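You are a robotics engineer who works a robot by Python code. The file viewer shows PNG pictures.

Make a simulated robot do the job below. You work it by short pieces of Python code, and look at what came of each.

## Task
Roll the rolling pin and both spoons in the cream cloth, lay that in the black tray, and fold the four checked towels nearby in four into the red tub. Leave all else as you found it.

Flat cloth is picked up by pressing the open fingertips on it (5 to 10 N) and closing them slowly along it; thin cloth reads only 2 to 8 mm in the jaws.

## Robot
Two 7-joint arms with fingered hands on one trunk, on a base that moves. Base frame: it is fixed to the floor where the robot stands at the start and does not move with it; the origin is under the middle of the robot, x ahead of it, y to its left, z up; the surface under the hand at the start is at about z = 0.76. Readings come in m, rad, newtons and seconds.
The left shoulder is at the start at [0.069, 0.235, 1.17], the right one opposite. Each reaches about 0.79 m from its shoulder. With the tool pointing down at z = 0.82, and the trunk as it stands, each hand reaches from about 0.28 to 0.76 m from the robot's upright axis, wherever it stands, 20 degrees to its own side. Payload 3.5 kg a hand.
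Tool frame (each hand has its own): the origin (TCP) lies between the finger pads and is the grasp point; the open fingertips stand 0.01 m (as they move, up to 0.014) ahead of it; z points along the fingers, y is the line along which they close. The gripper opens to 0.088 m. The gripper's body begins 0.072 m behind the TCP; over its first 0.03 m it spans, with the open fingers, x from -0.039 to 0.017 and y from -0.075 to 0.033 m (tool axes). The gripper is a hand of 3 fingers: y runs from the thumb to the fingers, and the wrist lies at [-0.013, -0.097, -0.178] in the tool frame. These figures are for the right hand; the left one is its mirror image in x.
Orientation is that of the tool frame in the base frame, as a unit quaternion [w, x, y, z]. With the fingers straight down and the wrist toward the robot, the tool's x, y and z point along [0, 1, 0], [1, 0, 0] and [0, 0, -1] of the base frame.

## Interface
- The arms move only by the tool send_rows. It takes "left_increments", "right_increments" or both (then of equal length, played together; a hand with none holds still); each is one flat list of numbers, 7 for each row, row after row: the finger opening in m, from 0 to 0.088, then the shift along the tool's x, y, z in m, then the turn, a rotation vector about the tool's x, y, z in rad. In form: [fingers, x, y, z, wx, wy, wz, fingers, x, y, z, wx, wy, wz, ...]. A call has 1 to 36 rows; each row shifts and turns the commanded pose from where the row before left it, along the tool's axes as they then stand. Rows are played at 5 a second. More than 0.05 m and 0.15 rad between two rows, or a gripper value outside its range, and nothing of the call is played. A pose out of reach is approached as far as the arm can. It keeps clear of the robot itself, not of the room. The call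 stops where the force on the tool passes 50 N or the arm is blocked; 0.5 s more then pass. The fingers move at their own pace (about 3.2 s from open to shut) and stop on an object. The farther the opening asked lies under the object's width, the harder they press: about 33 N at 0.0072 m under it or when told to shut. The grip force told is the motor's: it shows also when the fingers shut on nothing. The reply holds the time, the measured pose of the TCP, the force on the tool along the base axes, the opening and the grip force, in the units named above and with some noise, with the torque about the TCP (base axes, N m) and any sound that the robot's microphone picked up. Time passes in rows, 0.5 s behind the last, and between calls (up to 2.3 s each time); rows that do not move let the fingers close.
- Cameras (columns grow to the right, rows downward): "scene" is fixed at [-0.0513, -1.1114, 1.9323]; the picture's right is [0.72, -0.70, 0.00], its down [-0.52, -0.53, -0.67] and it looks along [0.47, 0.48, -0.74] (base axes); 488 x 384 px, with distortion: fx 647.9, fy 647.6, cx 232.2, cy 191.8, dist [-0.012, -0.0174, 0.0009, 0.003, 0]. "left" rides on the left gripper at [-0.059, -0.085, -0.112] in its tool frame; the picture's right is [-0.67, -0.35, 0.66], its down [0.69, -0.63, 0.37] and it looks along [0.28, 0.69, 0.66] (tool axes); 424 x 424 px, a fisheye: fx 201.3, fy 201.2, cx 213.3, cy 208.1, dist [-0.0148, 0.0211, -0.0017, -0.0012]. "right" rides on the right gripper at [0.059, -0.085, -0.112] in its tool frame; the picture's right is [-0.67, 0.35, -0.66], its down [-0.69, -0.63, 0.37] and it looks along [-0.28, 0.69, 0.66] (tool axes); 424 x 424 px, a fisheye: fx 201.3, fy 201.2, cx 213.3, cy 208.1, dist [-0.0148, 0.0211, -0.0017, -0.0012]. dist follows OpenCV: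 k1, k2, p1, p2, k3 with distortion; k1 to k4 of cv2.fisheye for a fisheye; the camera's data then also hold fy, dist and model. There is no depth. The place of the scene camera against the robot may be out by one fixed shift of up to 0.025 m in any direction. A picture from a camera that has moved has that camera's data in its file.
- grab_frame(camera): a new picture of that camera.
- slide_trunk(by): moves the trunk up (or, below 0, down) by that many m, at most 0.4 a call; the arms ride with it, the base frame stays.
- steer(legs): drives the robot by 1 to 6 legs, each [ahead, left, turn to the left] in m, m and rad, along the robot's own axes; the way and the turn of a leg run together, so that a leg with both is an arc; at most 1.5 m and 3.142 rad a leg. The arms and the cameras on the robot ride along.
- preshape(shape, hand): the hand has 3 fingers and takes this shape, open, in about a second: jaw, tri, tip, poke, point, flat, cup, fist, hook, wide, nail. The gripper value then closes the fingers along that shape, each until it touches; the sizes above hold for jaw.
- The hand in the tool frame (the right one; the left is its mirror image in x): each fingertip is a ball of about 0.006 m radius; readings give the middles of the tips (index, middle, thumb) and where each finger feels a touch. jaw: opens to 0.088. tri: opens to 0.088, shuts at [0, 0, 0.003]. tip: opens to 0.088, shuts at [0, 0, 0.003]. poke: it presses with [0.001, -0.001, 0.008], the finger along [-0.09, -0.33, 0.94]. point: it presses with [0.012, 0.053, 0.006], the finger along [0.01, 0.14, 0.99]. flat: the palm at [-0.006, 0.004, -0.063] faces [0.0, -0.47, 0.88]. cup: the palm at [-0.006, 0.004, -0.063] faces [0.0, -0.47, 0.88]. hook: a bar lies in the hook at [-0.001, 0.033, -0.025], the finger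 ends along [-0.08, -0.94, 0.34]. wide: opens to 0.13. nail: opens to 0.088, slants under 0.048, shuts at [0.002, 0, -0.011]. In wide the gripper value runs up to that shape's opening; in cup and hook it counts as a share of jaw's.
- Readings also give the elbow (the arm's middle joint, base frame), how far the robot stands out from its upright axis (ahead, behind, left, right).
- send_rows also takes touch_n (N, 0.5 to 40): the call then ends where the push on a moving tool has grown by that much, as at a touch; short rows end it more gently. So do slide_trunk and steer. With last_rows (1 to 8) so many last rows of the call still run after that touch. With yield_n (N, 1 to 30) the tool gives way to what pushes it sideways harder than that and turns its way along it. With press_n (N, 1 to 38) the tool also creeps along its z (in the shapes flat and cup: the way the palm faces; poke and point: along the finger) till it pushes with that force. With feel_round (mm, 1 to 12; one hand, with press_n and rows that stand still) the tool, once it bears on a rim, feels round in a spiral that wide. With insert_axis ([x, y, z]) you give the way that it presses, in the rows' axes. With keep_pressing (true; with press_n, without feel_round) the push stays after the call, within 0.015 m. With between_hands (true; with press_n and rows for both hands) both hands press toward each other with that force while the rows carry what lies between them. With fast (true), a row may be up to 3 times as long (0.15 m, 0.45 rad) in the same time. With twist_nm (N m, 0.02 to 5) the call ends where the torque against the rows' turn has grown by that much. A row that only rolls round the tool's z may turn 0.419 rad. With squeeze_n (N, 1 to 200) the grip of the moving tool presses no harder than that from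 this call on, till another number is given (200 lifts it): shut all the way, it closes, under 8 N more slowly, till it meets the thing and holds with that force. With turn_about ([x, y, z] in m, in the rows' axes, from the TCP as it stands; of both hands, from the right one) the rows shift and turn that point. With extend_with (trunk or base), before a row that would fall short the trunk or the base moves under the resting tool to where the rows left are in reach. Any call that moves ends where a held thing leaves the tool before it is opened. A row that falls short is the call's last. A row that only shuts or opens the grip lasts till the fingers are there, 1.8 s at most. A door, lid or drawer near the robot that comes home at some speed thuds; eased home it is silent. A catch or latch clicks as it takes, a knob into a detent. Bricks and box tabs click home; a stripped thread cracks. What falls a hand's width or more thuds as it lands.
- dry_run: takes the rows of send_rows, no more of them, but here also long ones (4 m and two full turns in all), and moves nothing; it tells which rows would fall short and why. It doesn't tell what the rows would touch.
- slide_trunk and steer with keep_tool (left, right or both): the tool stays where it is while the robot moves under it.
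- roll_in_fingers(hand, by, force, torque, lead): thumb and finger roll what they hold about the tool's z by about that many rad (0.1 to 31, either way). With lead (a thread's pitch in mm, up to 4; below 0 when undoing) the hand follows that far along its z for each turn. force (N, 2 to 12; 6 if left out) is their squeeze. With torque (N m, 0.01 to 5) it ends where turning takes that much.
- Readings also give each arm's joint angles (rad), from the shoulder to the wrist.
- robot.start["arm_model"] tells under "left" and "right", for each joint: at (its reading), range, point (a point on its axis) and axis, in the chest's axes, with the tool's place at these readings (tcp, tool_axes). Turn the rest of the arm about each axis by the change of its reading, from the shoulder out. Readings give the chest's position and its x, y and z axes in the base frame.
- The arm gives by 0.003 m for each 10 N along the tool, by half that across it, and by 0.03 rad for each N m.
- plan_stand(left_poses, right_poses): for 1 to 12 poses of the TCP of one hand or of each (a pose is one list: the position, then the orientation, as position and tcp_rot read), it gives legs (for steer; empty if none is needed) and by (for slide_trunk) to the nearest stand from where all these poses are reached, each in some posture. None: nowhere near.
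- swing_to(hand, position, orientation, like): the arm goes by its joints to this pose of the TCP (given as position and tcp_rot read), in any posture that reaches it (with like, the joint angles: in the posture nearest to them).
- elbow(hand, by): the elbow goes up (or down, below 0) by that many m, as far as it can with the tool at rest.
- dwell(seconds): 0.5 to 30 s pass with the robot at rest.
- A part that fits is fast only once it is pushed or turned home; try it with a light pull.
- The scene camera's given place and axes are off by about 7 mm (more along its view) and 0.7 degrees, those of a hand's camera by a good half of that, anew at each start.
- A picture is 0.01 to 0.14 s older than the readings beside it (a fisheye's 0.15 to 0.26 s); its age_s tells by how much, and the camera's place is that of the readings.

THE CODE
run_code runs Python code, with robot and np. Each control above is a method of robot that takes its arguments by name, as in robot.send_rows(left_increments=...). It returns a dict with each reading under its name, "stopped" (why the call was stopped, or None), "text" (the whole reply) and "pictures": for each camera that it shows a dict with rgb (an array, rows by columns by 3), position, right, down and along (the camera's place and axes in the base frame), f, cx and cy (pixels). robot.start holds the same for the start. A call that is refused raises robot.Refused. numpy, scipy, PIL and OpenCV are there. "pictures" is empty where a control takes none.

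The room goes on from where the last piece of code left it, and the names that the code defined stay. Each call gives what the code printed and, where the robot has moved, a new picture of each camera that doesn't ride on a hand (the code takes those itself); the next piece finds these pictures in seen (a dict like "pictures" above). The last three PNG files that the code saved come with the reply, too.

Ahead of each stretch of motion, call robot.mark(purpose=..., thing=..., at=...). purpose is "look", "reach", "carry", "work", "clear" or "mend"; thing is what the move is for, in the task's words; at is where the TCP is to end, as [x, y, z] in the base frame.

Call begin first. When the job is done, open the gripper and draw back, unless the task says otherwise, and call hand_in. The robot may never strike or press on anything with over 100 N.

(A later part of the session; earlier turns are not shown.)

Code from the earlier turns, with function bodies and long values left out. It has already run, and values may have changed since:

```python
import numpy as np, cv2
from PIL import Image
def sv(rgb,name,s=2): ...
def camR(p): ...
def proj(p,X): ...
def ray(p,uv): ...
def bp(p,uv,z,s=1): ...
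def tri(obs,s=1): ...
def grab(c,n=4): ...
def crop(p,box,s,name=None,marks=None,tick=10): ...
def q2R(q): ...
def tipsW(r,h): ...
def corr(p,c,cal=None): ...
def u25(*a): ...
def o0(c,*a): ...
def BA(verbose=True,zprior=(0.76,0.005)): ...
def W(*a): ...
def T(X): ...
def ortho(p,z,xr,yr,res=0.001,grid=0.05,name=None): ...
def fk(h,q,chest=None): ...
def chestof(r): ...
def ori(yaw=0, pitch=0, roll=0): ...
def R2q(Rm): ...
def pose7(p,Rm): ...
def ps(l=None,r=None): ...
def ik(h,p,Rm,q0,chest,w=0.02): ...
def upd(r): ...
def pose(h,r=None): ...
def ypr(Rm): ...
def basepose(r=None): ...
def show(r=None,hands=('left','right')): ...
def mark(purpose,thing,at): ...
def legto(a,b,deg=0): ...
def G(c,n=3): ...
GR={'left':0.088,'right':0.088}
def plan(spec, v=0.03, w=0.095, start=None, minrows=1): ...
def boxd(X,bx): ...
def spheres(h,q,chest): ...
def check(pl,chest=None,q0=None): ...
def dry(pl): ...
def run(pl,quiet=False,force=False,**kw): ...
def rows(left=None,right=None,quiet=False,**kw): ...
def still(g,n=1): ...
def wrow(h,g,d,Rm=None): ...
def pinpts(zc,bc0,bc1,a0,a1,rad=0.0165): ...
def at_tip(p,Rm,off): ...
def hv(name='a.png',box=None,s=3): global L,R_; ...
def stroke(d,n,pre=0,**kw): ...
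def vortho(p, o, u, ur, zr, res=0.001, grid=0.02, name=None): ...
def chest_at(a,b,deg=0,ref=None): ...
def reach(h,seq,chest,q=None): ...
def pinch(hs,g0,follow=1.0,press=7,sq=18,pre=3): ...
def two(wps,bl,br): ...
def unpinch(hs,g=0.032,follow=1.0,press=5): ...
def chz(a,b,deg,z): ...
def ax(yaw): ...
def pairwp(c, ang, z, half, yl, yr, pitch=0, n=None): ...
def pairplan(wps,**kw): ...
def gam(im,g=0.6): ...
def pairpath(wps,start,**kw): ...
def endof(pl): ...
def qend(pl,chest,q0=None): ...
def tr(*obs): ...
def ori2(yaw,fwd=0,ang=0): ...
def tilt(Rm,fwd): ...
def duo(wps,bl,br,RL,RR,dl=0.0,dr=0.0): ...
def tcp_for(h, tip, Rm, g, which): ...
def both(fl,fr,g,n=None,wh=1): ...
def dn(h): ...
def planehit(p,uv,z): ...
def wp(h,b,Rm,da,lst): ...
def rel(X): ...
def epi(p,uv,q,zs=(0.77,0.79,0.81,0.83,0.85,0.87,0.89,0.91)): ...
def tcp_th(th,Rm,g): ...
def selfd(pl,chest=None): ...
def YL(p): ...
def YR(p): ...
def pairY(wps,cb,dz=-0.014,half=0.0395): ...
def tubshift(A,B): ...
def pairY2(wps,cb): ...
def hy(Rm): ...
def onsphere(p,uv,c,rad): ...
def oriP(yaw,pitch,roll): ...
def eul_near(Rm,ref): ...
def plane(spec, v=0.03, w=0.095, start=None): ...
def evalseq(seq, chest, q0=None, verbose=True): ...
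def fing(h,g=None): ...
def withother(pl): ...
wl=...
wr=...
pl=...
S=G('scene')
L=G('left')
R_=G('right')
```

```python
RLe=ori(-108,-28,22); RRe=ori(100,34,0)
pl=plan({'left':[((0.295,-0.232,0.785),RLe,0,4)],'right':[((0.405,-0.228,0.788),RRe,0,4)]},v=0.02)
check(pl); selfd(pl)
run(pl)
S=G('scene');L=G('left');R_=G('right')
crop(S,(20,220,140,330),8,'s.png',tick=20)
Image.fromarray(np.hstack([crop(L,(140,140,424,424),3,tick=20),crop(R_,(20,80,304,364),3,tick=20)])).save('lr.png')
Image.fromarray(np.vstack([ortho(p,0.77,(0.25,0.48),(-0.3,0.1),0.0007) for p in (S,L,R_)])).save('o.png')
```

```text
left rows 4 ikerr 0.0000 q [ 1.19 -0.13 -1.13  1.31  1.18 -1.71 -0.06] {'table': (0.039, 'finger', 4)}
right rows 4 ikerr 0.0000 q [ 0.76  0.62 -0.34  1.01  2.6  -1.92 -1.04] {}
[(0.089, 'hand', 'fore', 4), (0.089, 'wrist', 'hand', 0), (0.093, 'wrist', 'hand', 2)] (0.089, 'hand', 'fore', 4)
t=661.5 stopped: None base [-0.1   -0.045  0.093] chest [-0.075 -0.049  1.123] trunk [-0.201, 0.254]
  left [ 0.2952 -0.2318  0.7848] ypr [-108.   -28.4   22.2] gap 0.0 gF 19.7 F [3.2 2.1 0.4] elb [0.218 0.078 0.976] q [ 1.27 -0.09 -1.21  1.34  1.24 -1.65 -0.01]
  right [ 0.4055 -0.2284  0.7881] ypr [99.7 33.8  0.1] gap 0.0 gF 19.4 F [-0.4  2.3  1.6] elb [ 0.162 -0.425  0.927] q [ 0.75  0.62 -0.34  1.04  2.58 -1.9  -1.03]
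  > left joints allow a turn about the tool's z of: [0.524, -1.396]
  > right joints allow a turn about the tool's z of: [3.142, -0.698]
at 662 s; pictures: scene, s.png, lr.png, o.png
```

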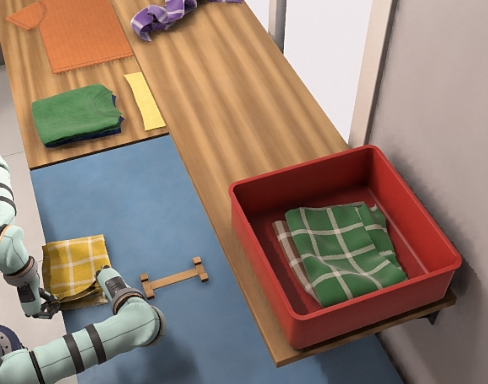

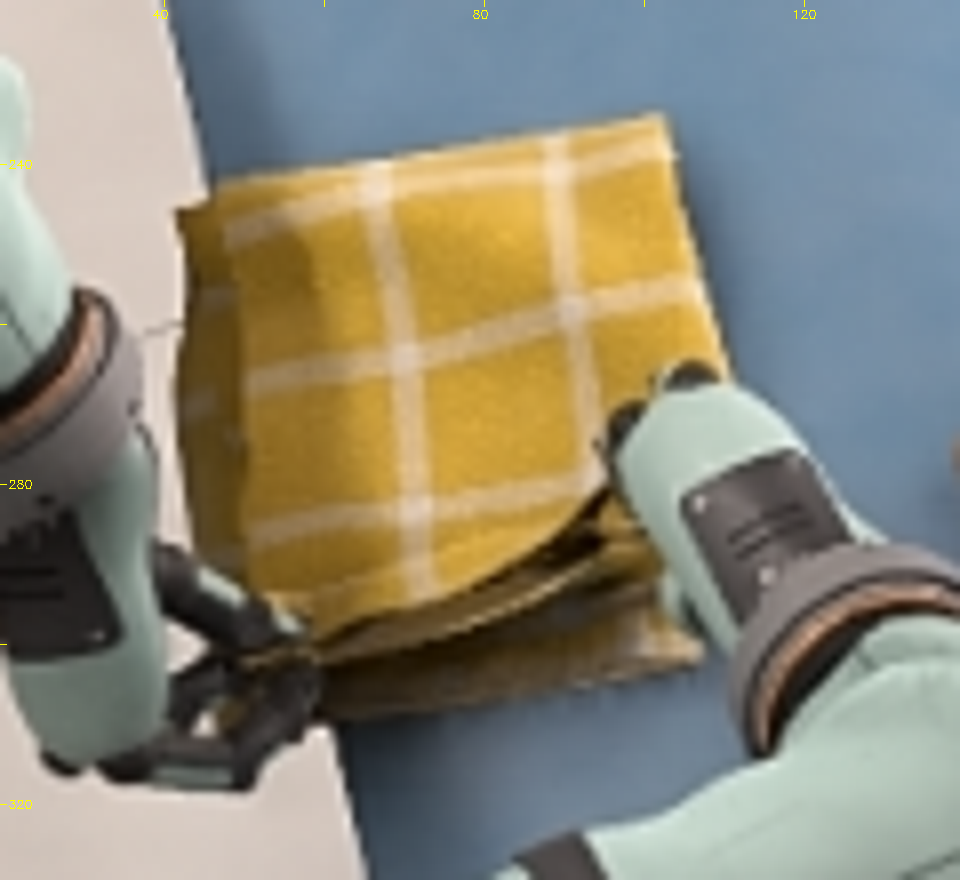

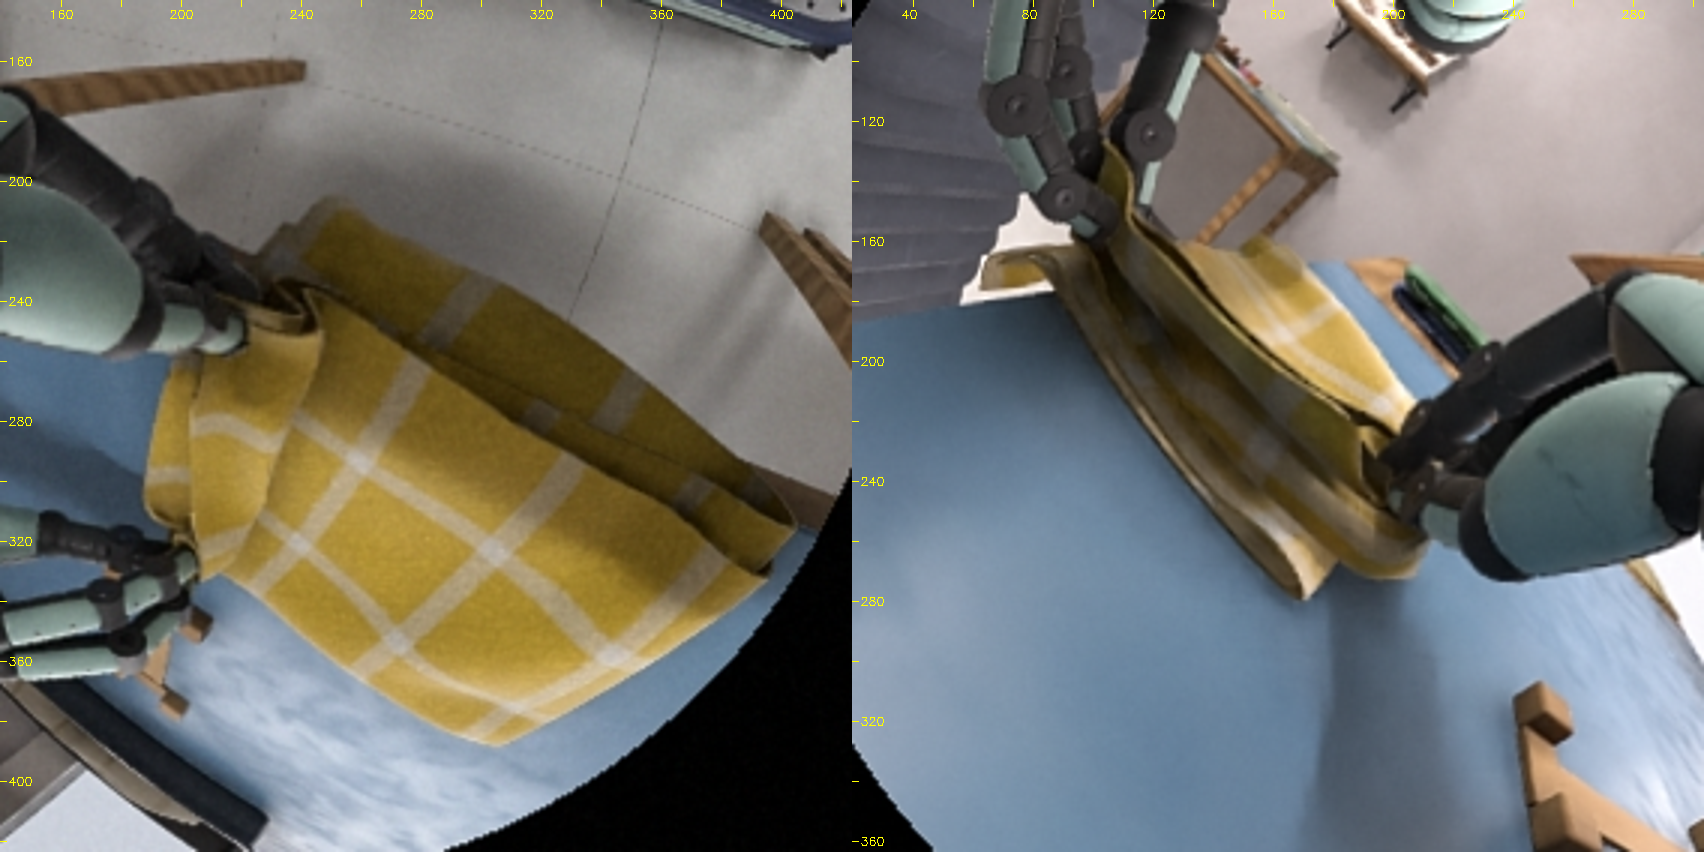

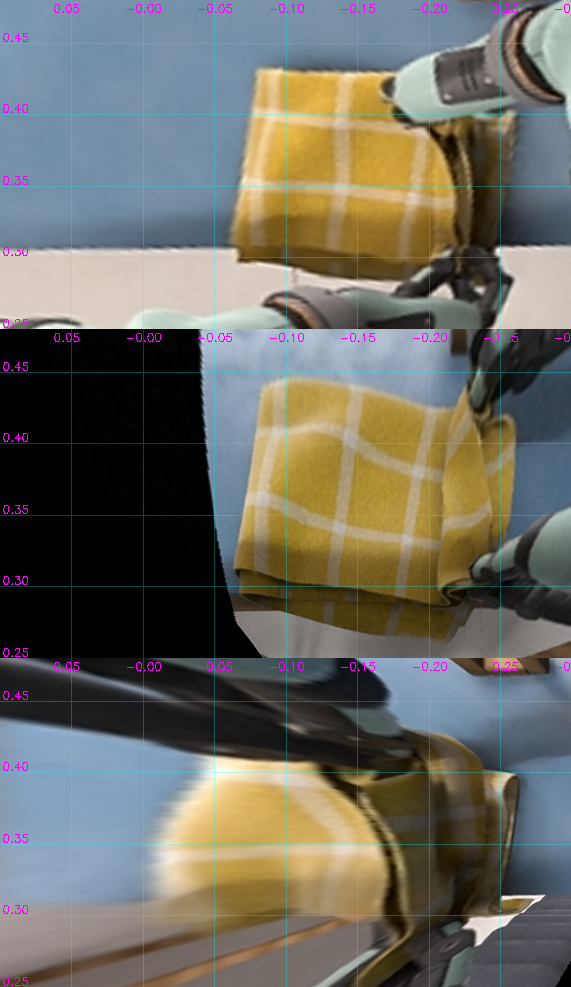

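```python
def thumb(h,g=None):
    p,Rm=pose(h); g=GR[h] if g is None else g
    return p+Rm@np.array([0,-(g/2+0.0062),0.003])
tl=thumb('left',0); fr=fing('right',0); print(tl,fr)
RL1=ori(-105,-14,20); RR1=ori(98,18,0); RL2=ori(-100,-4,18); RR2=ori(95,8,0)
pl=plan({'left':[(tcp_for('left',tl+[0,0,0.003],RL1,0.022,-1),RL1,0.022,4),(tcp_for('left',tl+[0,-0.008,0.006],RL2,0.045,-1),RL2,0.045,4),(tcp_for('left',tl+[0,-0.028,0.012],RL2,0.06,-1),RL2,0.06,3)],
         'right':[(tcp_for('right',fr+[0,0,0.003],RR1,0.022,1),RR1,0.022,4),(tcp_for('right',fr+[0,-0.008,0.006],RR2,0.045,1),RR2,0.045,4),(tcp_for('right',fr+[0,-0.028,0.012],RR2,0.06,1),RR2,0.06,3)]},v=0.02)
check(pl); selfd(pl); print(dry(pl))
mark('clear','yellow checked towel: second fold let go',(0.35,-0.27,0.80))
run(pl)
S=G('scene');L=G('left');R_=G('right')
crop(S,(20,220,140,330),8,'s.png',tick=20)
Image.fromarray(np.hstack([crop(L,(140,140,424,424),3,tick=20),crop(R_,(20,80,304,364),3,tick=20)])).save('lr.png')
Image.fromarray(np.vstack([ortho(p,0.77,(0.25,0.48),(-0.3,0.1),0.0007) for p in (S,L,R_)])).save('o.png')
```

```text
[ 0.2983 -0.2257  0.7853] [ 0.4063 -0.2214  0.789 ]
left rows 11 ikerr 0.0000 q [ 1.16 -0.11 -1.07  1.3   1.1  -1.28 -0.06] {'table': (0.039, 'finger', 0)}
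right rows 11 ikerr 0.0000 q [ 0.73  0.81 -0.4   1.35  2.24 -1.77 -0.8 ] {}
[(0.076, 'wrist', 'hand', 8), (0.078, 'wrist', 'hand', 6), (0.078, 'wrist', 'hand', 10)] (0.078, 'wrist', 'hand', 10)
every row is in reach
t=664.2 stopped: None base [-0.1   -0.045  0.093] chest [-0.075 -0.049  1.122] trunk [-0.201, 0.254]
  left [ 0.2909 -0.2896  0.7974] ypr [-100.3   -3.9   17.7] gap 0.0578 gF 0.1 F [-0.6  3.3  0.4] elb [0.224 0.088 0.979] q [ 1.28 -0.05 -1.2   1.32  1.18 -1.17  0.02]
  right [ 0.4082 -0.2854  0.799 ] ypr [95.1  8.2  0.1] gap 0.0591 gF 0.1 F [0.3 1.1 0.2] elb [ 0.149 -0.473  0.959] q [ 0.74  0.83 -0.41  1.36  2.25 -1.76 -0.8 ]
  > left joints allow a turn about the tool's z of: [0.698, -1.047]
  > right joints allow a turn about the tool's z of: [2.269, -3.316]
at 664 s; pictures: scene, s.png, lr.png, o.png
```

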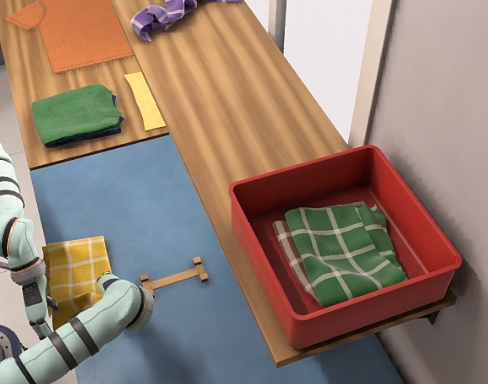

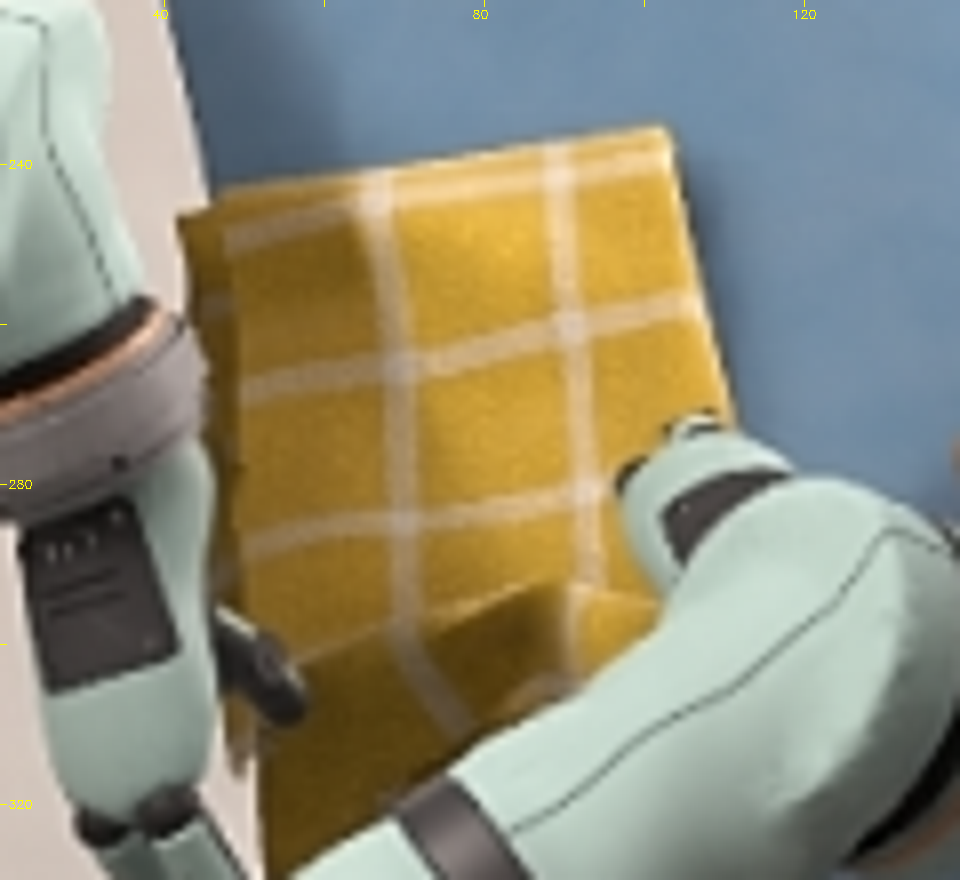

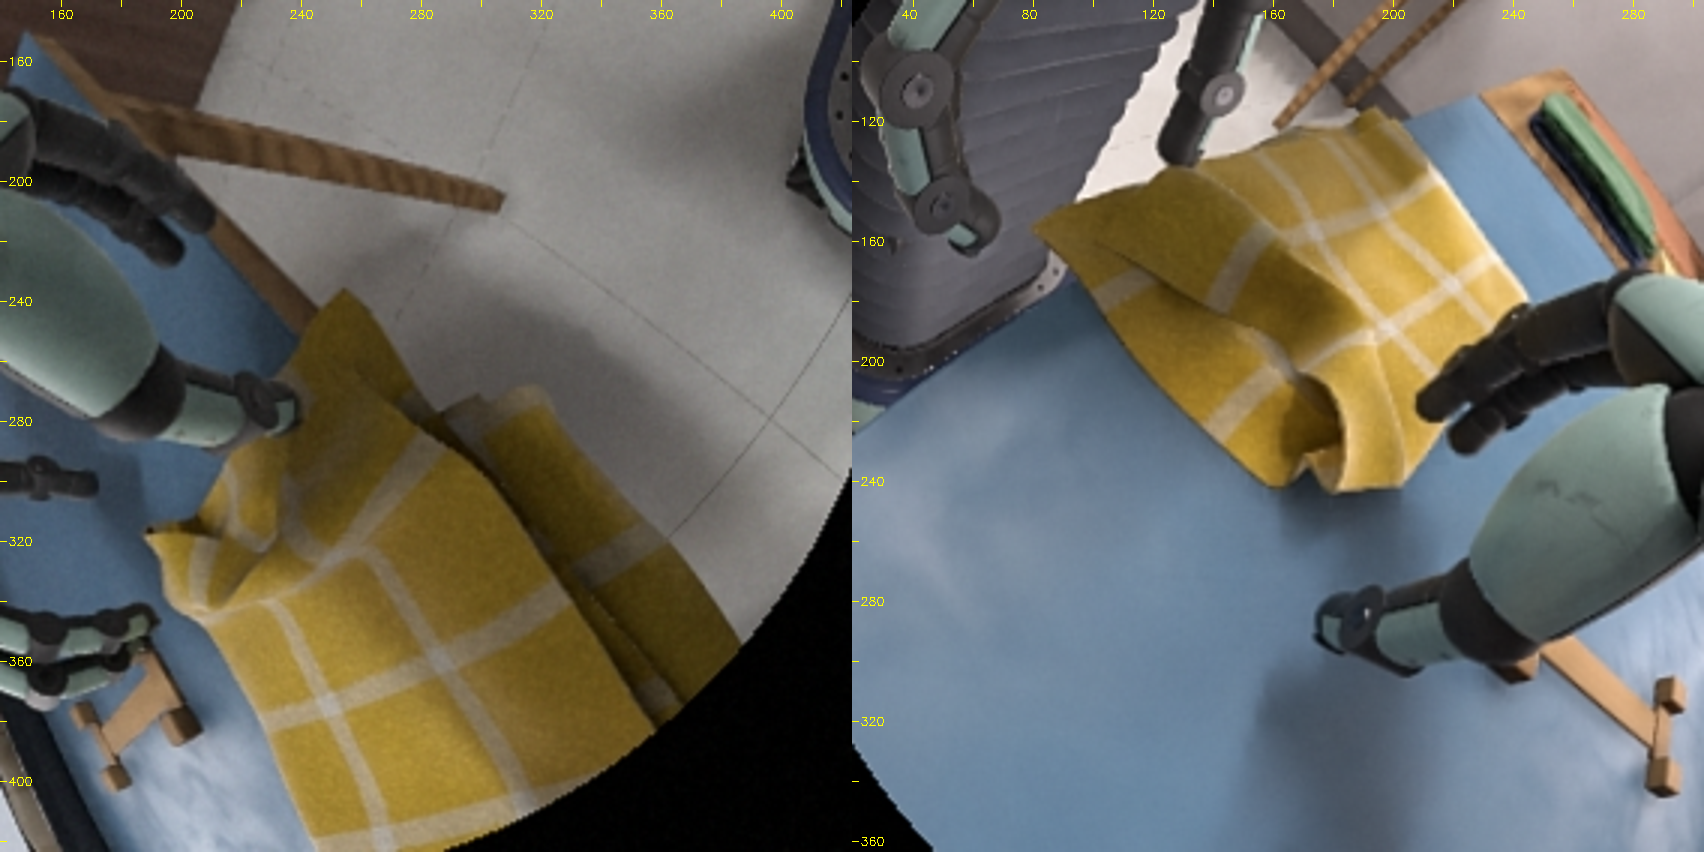

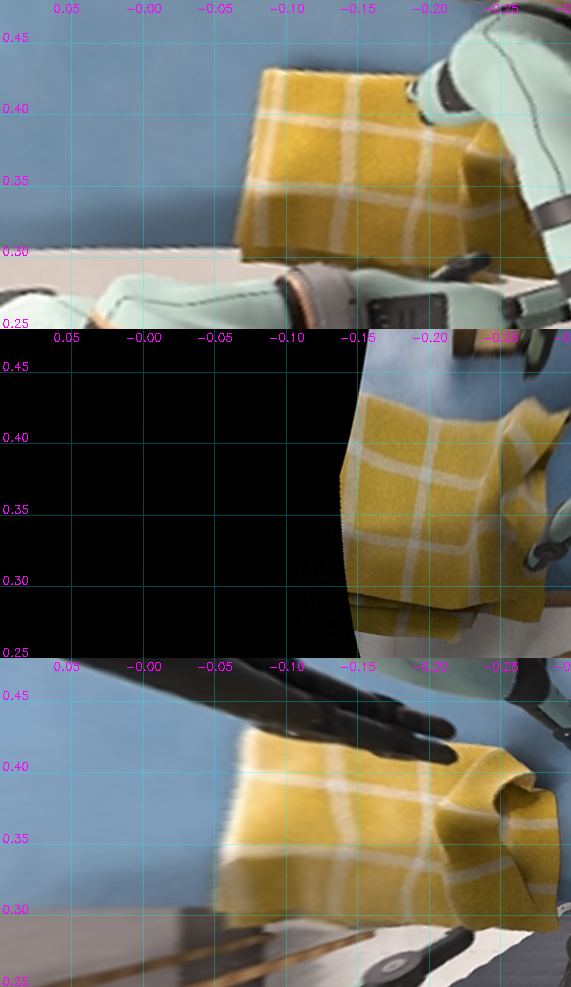

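```python
S=G('scene',5);L=G('left',5);R_=G('right',5)
crop(L,(220,220,360,340),7,'l.png',tick=10)
crop(R_,(70,100,260,260),5.5,'r.png',tick=10)
crop(S,(30,280,100,345),12,'s.png',tick=10)
print('top corner',tr((L,(254.5,236)),(R_,(80.5,155))))
for z in (0.755,0.762): print(np.round(planehit(L,(298,271.5),z),3))
for z in (0.735,0.745,0.755): print(np.round(planehit(L,(318,268),z),3))
print(np.round(planehit(R_,(161,242),0.763),3),np.round(planehit(R_,(181,243),0.775),3),np.round(planehit(R_,(203,242),0.775),3))
```

```text
[ 0.2827 -0.2829  0.7591] [array([0. , 2.3]), array([-2. , -0.8])]
top corner [ 0.2827 -0.2829  0.7591]
[ 0.279 -0.234  0.755]
[ 0.275 -0.232  0.762]
[ 0.274 -0.228  0.735]
[ 0.27  -0.226  0.745]
[ 0.266 -0.223  0.755]
[ 0.388 -0.281  0.763] [ 0.399 -0.277  0.775] [ 0.416 -0.257  0.775]
at 664 s; pictures: l.png, r.png, s.png
```

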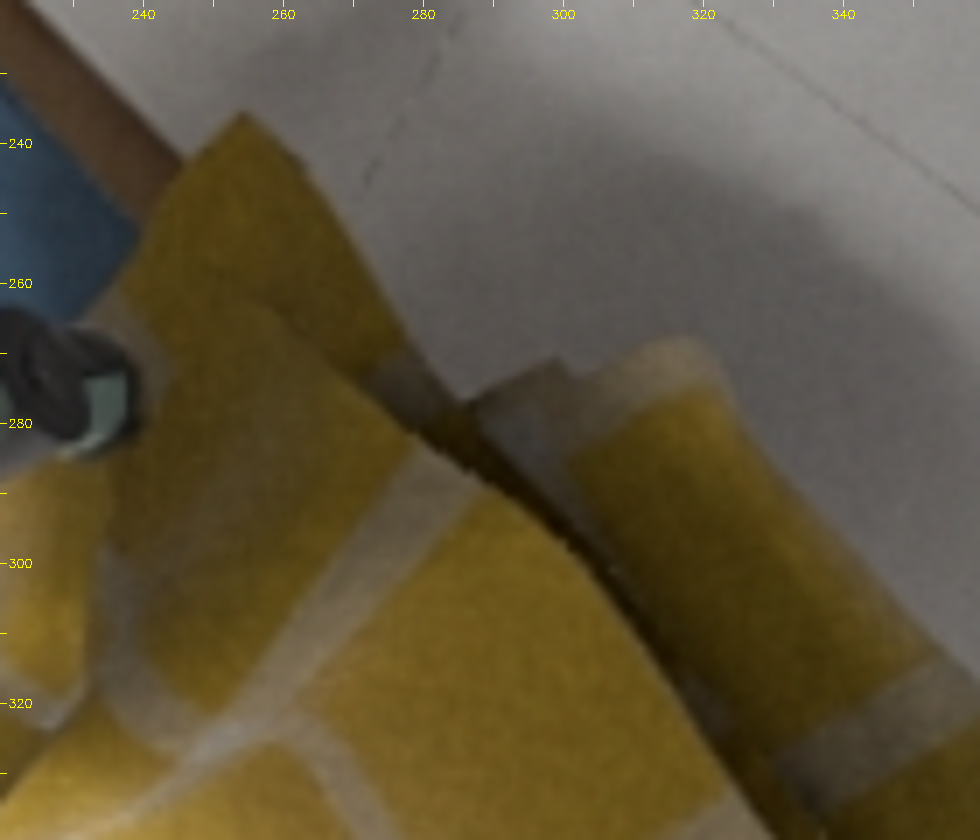

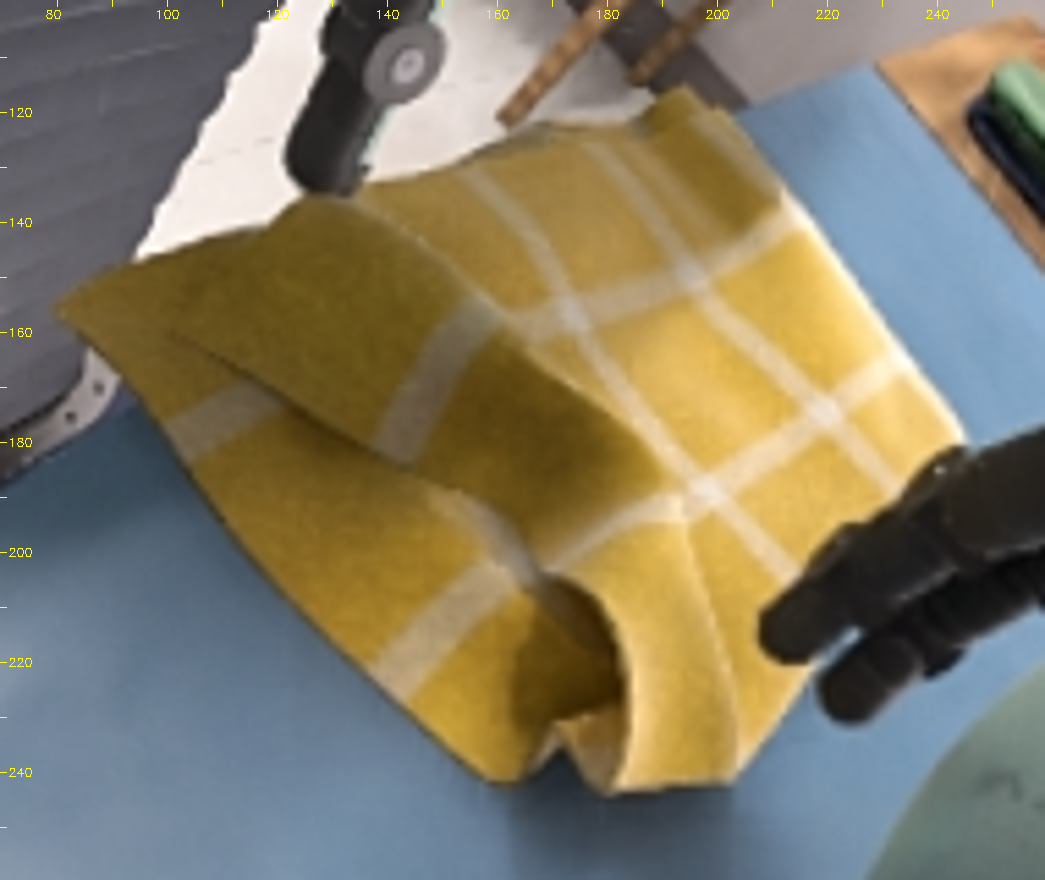

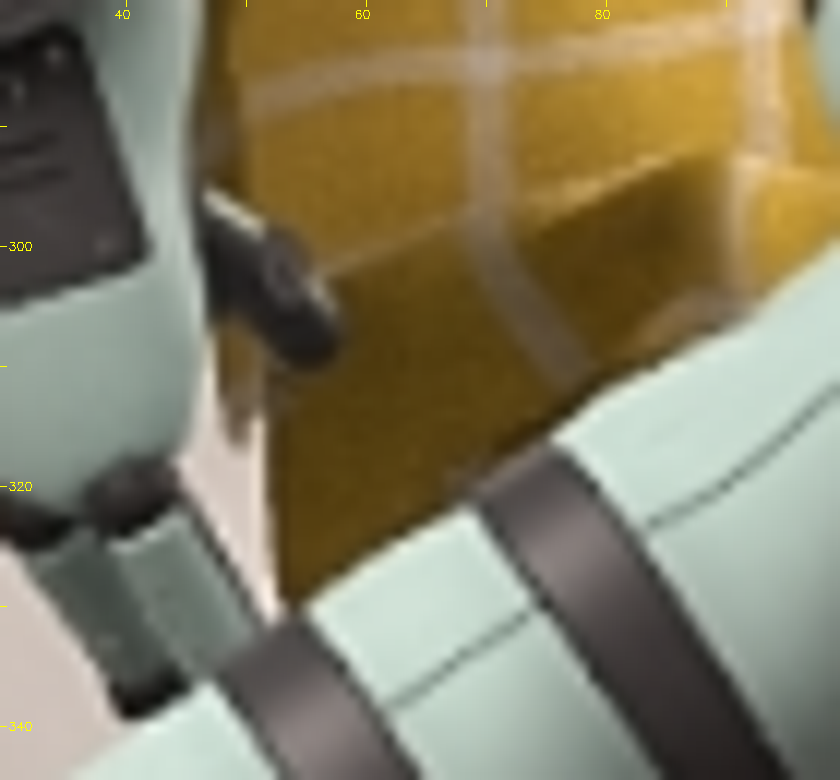

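```python
crop(L,(170,260,270,360),9,'l.png',tick=10)
crop(R_,(130,170,230,260),9,'r.png',tick=10)
for a,b in [((188,317),(182,243)),((228,323),(166,204)),((205,343),(203,242)),((260,322),(194,192)),((205,317),(183,218))]:
    tr((L,a),(R_,b))
```

```text
[ 0.3957 -0.2853  0.7852] [array([-0.3,  0.4]), array([-0.7,  0. ])]
[ 0.367  -0.2515  0.7667] [array([-0.9,  1.8]), array([-2.2,  0. ])]
[ 0.4154 -0.2555  0.7718] [array([-1. ,  1.2]), array([-2. ,  0.2])]
[ 0.3623 -0.226   0.7636] [array([-14.2,  19.8]), array([-22.5,  -2.4])]
[ 0.3807 -0.2685  0.7819] [array([-3.4,  5. ]), array([-7.9,  0.2])]
at 664 s; pictures: l.png, r.png
```

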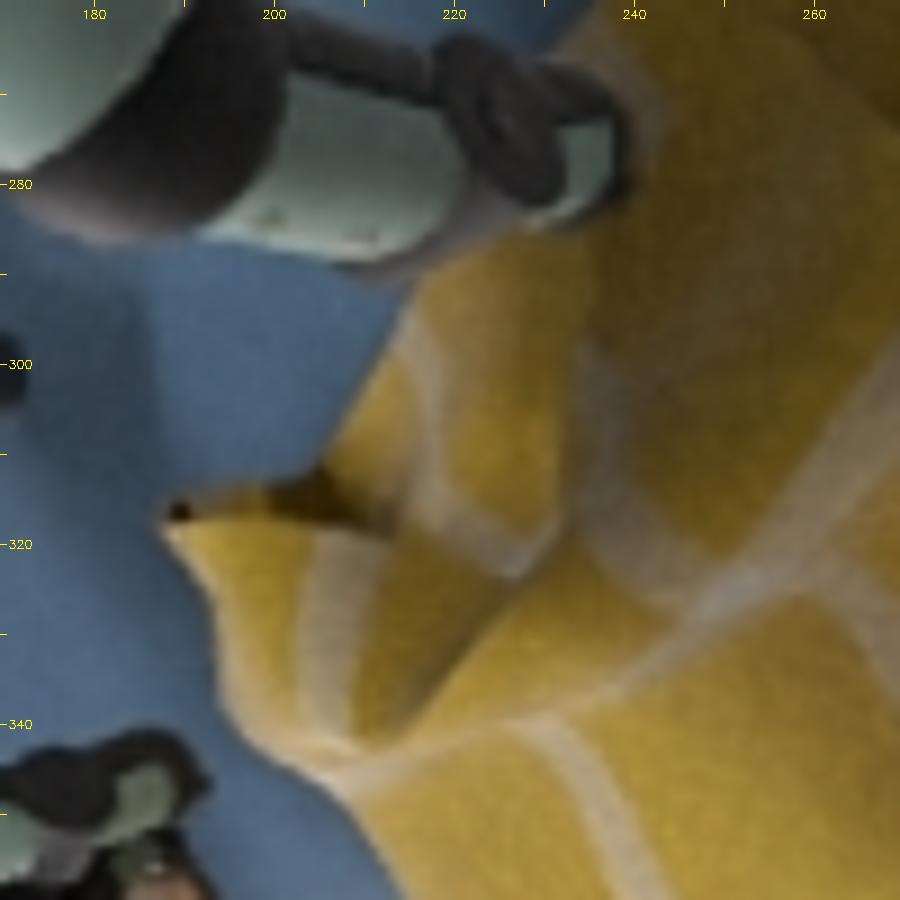

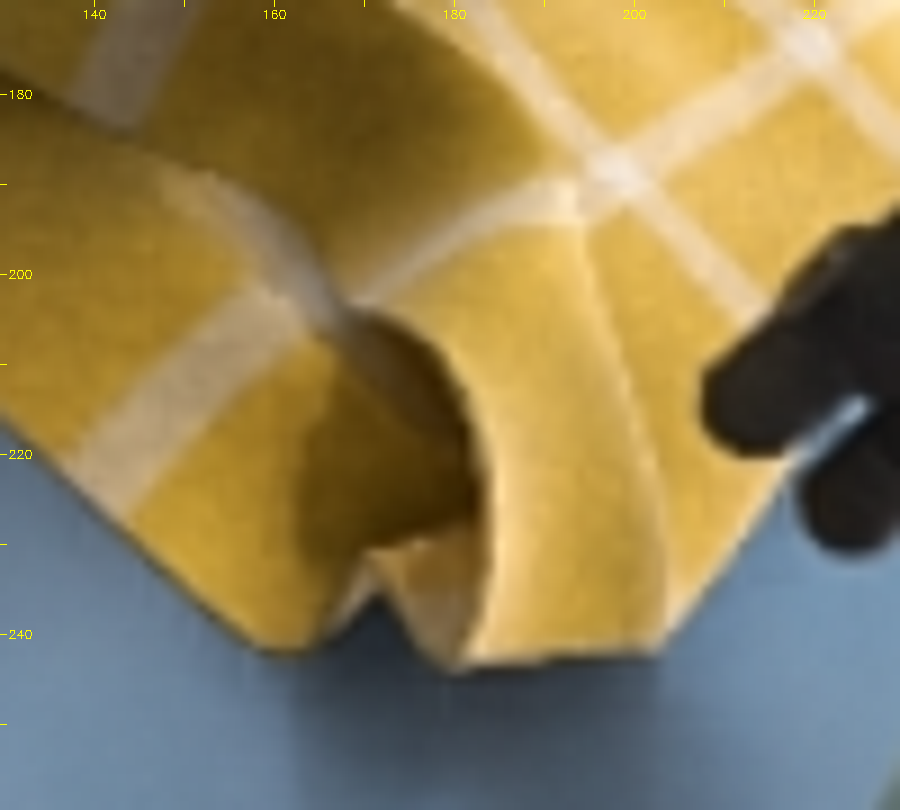

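```python
mark('mend','yellow checked towel: second fold laid again, shorter',(0.35,-0.275,0.775))
r=upd(robot.steer(legs=[legto(-0.10,-0.165,0)],keep_tool='both')); show(r)
RL3=ori(-120,-30,10); RR3=ori(95,32,0)
pl=plan({'left':[(tcp_for('left',(0.274,-0.312,0.775),ori(-112,-18,14),0.052,1),ori(-112,-18,14),0.052,3),(tcp_for('left',(0.279,-0.297,0.748),RL3,0.046,1),RL3,0.046,3)],
         'right':[(tcp_for('right',(0.403,-0.315,0.782),ori(95,20,0),0.047,-1),ori(95,20,0),0.047,3),(tcp_for('right',(0.403,-0.300,0.770),RR3,0.036,-1),RR3,0.036,3)]},v=0.02)
check(pl); selfd(pl); print(dry(pl))
def tipsof(pl,h):
    m=-1 if h=='left' else 1
    for k in range(len(pl[h]['P'])):
        g=pl[h]['rows'][k-1][0] if k else GR[h]; P=pl[h]['P'][k]; Rm=pl[h]['R'][k]
        print(h,k,'thumb',np.round(P+Rm@[0,-(g/2+0.0062),0.003],3),'idx',np.round(P+Rm@[0.005*m,(g/2+0.0062),0.003],3),'mid',np.round(P+Rm@[-0.009*m,(g/2+0.0062),0.003],3))
tipsof(pl,'left'); tipsof(pl,'right')
```

```text
t=667.1 stopped: None base [-0.099 -0.168 -0.136] chest [-0.075 -0.171  1.123] trunk [-0.201, 0.254]
  left [ 0.2906 -0.2928  0.7979] ypr [-100.3   -3.8   17.7] gap 0.0586 gF 0.0 F [-0.1  1.2  0.6] elb [0.236 0.087 0.964] q [ 1.14  0.34 -1.2   1.78  1.19 -1.23  0.08]
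  right [ 0.4073 -0.2887  0.7988] ypr [94.8  8.2  0.1] gap 0.0594 gF 0.1 F [ 1.6 -0.2  1.2] elb [ 0.175 -0.542  0.938] q [ 0.82  0.64 -0.51  1.45  2.03 -1.62 -0.62]
left rows 7 ikerr 0.0000 q [ 1.35  0.15 -1.37  1.49  1.54 -1.55 -0.11] {'table': (0.039, 'finger', 7)}
right rows 7 ikerr 0.0000 q [ 0.69  0.51 -0.33  1.23  2.32 -1.66 -0.97] {}
[(0.069, 'wrist', 'hand', 6), (0.074, 'wrist', 'hand', 4), (0.075, 'wrist', 'hand', 2)] (0.069, 'wrist', 'hand', 6)
every row is in reach
left 0 thumb [ 0.298 -0.257  0.797] idx [ 0.28  -0.327  0.791] mid [ 0.293 -0.33   0.795]
left 1 thumb [ 0.297 -0.257  0.798] idx [ 0.277 -0.324  0.789] mid [ 0.29  -0.327  0.793]
left 2 thumb [ 0.296 -0.256  0.797] idx [ 0.273 -0.319  0.783] mid [ 0.286 -0.323  0.787]
left 3 thumb [ 0.295 -0.255  0.796] idx [ 0.269 -0.313  0.777] mid [ 0.282 -0.318  0.781]
left 4 thumb [ 0.296 -0.254  0.793] idx [ 0.268 -0.307  0.771] mid [ 0.28  -0.314  0.775]
left 5 thumb [ 0.298 -0.253  0.788] idx [ 0.269 -0.302  0.762] mid [ 0.281 -0.309  0.765]
left 6 thumb [ 0.301 -0.252  0.781] idx [ 0.271 -0.296  0.752] mid [ 0.283 -0.304  0.755]
left 7 thumb [ 0.303 -0.252  0.777] idx [ 0.273 -0.293  0.747] mid [ 0.285 -0.301  0.749]
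right 0 thumb [ 0.41  -0.324  0.791] idx [ 0.399 -0.253  0.801] mid [ 0.413 -0.252  0.801]
right 1 thumb [ 0.408 -0.322  0.789] idx [ 0.398 -0.255  0.802] mid [ 0.412 -0.254  0.802]
right 2 thumb [ 0.406 -0.319  0.787] idx [ 0.395 -0.257  0.802] mid [ 0.409 -0.255  0.802]
right 3 thumb [ 0.404 -0.317  0.784] idx [ 0.394 -0.259  0.802] mid [ 0.408 -0.257  0.802]
right 4 thumb [ 0.403 -0.314  0.781] idx [ 0.393 -0.26   0.802] mid [ 0.407 -0.259  0.802]
right 5 thumb [ 0.403 -0.309  0.777] idx [ 0.394 -0.26   0.8  ] mid [ 0.408 -0.259  0.8  ]
right 6 thumb [ 0.403 -0.304  0.772] idx [ 0.394 -0.26   0.798] mid [ 0.408 -0.258  0.798]
right 7 thumb [ 0.403 -0.3    0.77 ] idx [ 0.394 -0.26   0.796] mid [ 0.408 -0.258  0.796]
at 667 s; pictures: scene
```

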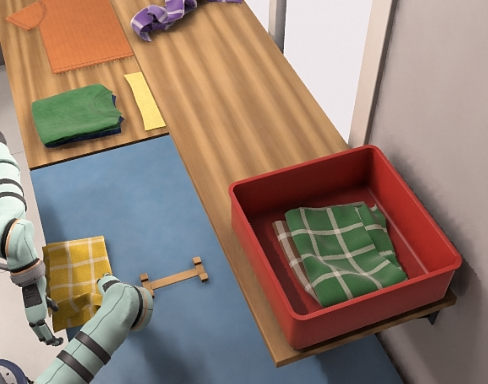

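```python
run(pl)
S=G('scene');L=G('left',5);R_=G('right',5)
crop(S,(20,250,130,350),9,'s.png',tick=20)
Image.fromarray(np.hstack([crop(L,(130,160,330,360),4.5,tick=10),crop(R_,(80,130,280,330),4.5,tick=10)])).save('lr.png')
```

```text
t=668.9 stopped: None base [-0.099 -0.168 -0.136] chest [-0.075 -0.169  1.123] trunk [-0.201, 0.254]
  left [ 0.2891 -0.2739  0.7654] ypr [-120.2  -30.    10.1] gap 0.0459 gF 0.0 F [-0.7  1.6  0.3] elb [0.256 0.017 1.01 ] q [ 1.37  0.16 -1.39  1.51  1.55 -1.53 -0.1 ]
  right [ 0.4016 -0.2798  0.7856] ypr [95.1 32.2 -0. ] gap 0.034 gF 0.1 F [-1.8  1.8  2.2] elb [ 0.148 -0.525  0.902] q [ 0.69  0.52 -0.34  1.24  2.33 -1.64 -0.97]
  > left joints allow a turn about the tool's z of: [1.047, -2.094]
  > right joints allow a turn about the tool's z of: [1.396, -3.142]
at 669 s; pictures: scene, s.png, lr.png
```

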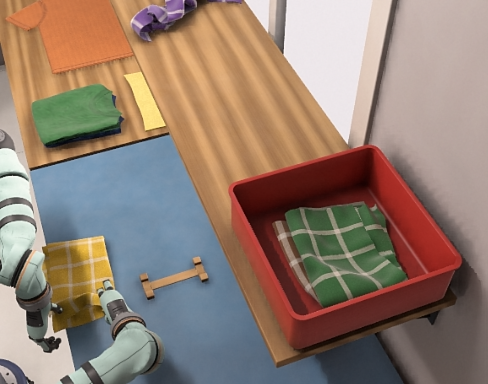

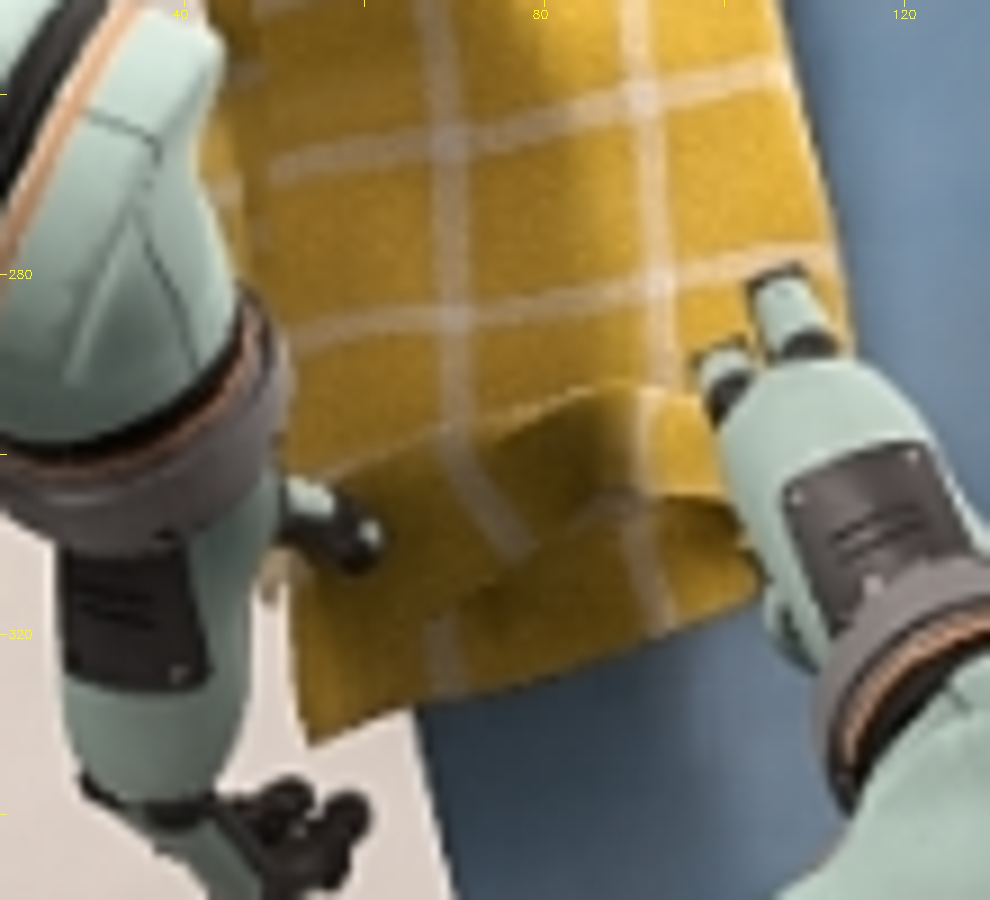

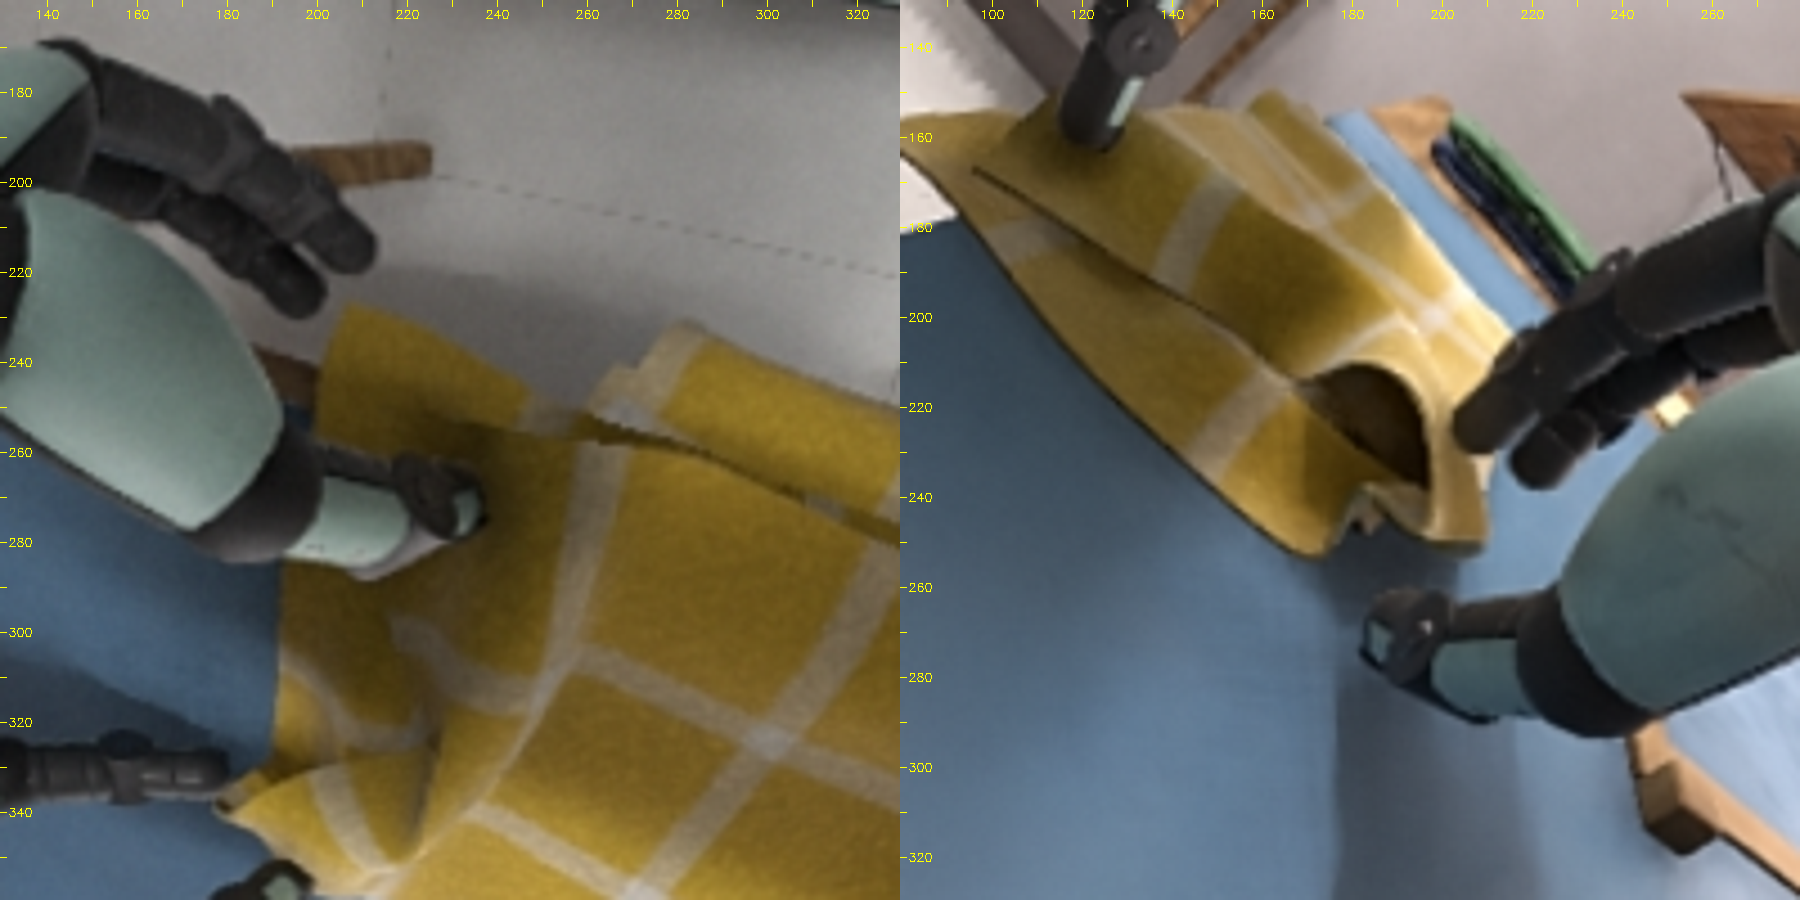

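```python
pl=plan({'left':[(tcp_for('left',(0.287,-0.277,0.750),RL3,0.038,1),RL3,0.038,2),(tcp_for('left',(0.290,-0.270,0.767),RL3,0.025,1),RL3,0.025,3),(tcp_for('left',(0.298,-0.263,0.777),RL3,0.013,1),RL3,0.013,2),(tcp_for('left',(0.303,-0.260,0.779),RL3,0,1),RL3,0,3),(None,None,0,2)],
         'right':[(tcp_for('right',(0.400,-0.290,0.769),RR3,0.034,-1),RR3,0.034,2),(tcp_for('right',(0.400,-0.280,0.770),RR3,0.024,-1),RR3,0.024,3),(tcp_for('right',(0.400,-0.277,0.773),RR3,0.013,-1),RR3,0.013,2),(tcp_for('right',(0.400,-0.275,0.777),RR3,0,-1),RR3,0,3),(None,None,0,2)]},v=0.02)
run(pl,squeeze_n=20)
S=G('scene');L=G('left',5);R_=G('right',5)
crop(S,(20,250,130,350),9,'s.png',tick=20)
Image.fromarray(np.hstack([crop(L,(130,160,330,360),4.5,tick=10),crop(R_,(80,130,280,330),4.5,tick=10)])).save('lr.png')
```

```text
t=672.8 stopped: None base [-0.099 -0.168 -0.136] chest [-0.075 -0.169  1.123] trunk [-0.201, 0.254]
  left [ 0.3026 -0.2556  0.7838] ypr [-119.6  -30.    10. ] gap 0.0 gF 20.1 F [-1.6  1.6  0.9] elb [0.263 0.036 1.023] q [ 1.4   0.24 -1.37  1.57  1.6  -1.56 -0.11]
  right [ 0.3995 -0.2717  0.7825] ypr [94.7 31.7  0.4] gap 0.0005 gF 20.2 F [1.2 3.7 0.9] elb [ 0.148 -0.521  0.9  ] q [ 0.69  0.51 -0.35  1.25  2.3  -1.62 -0.96]
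  > left_mean force: [-0.55, 2.38, 0.85]
  > right_mean force: [2.61, 2.91, 0.84]
  > left joints allow a turn about the tool's z of: [1.222, -2.269]
  > right joints allow a turn about the tool's z of: [1.571, -3.142]
at 673 s; pictures: scene, s.png, lr.png
```

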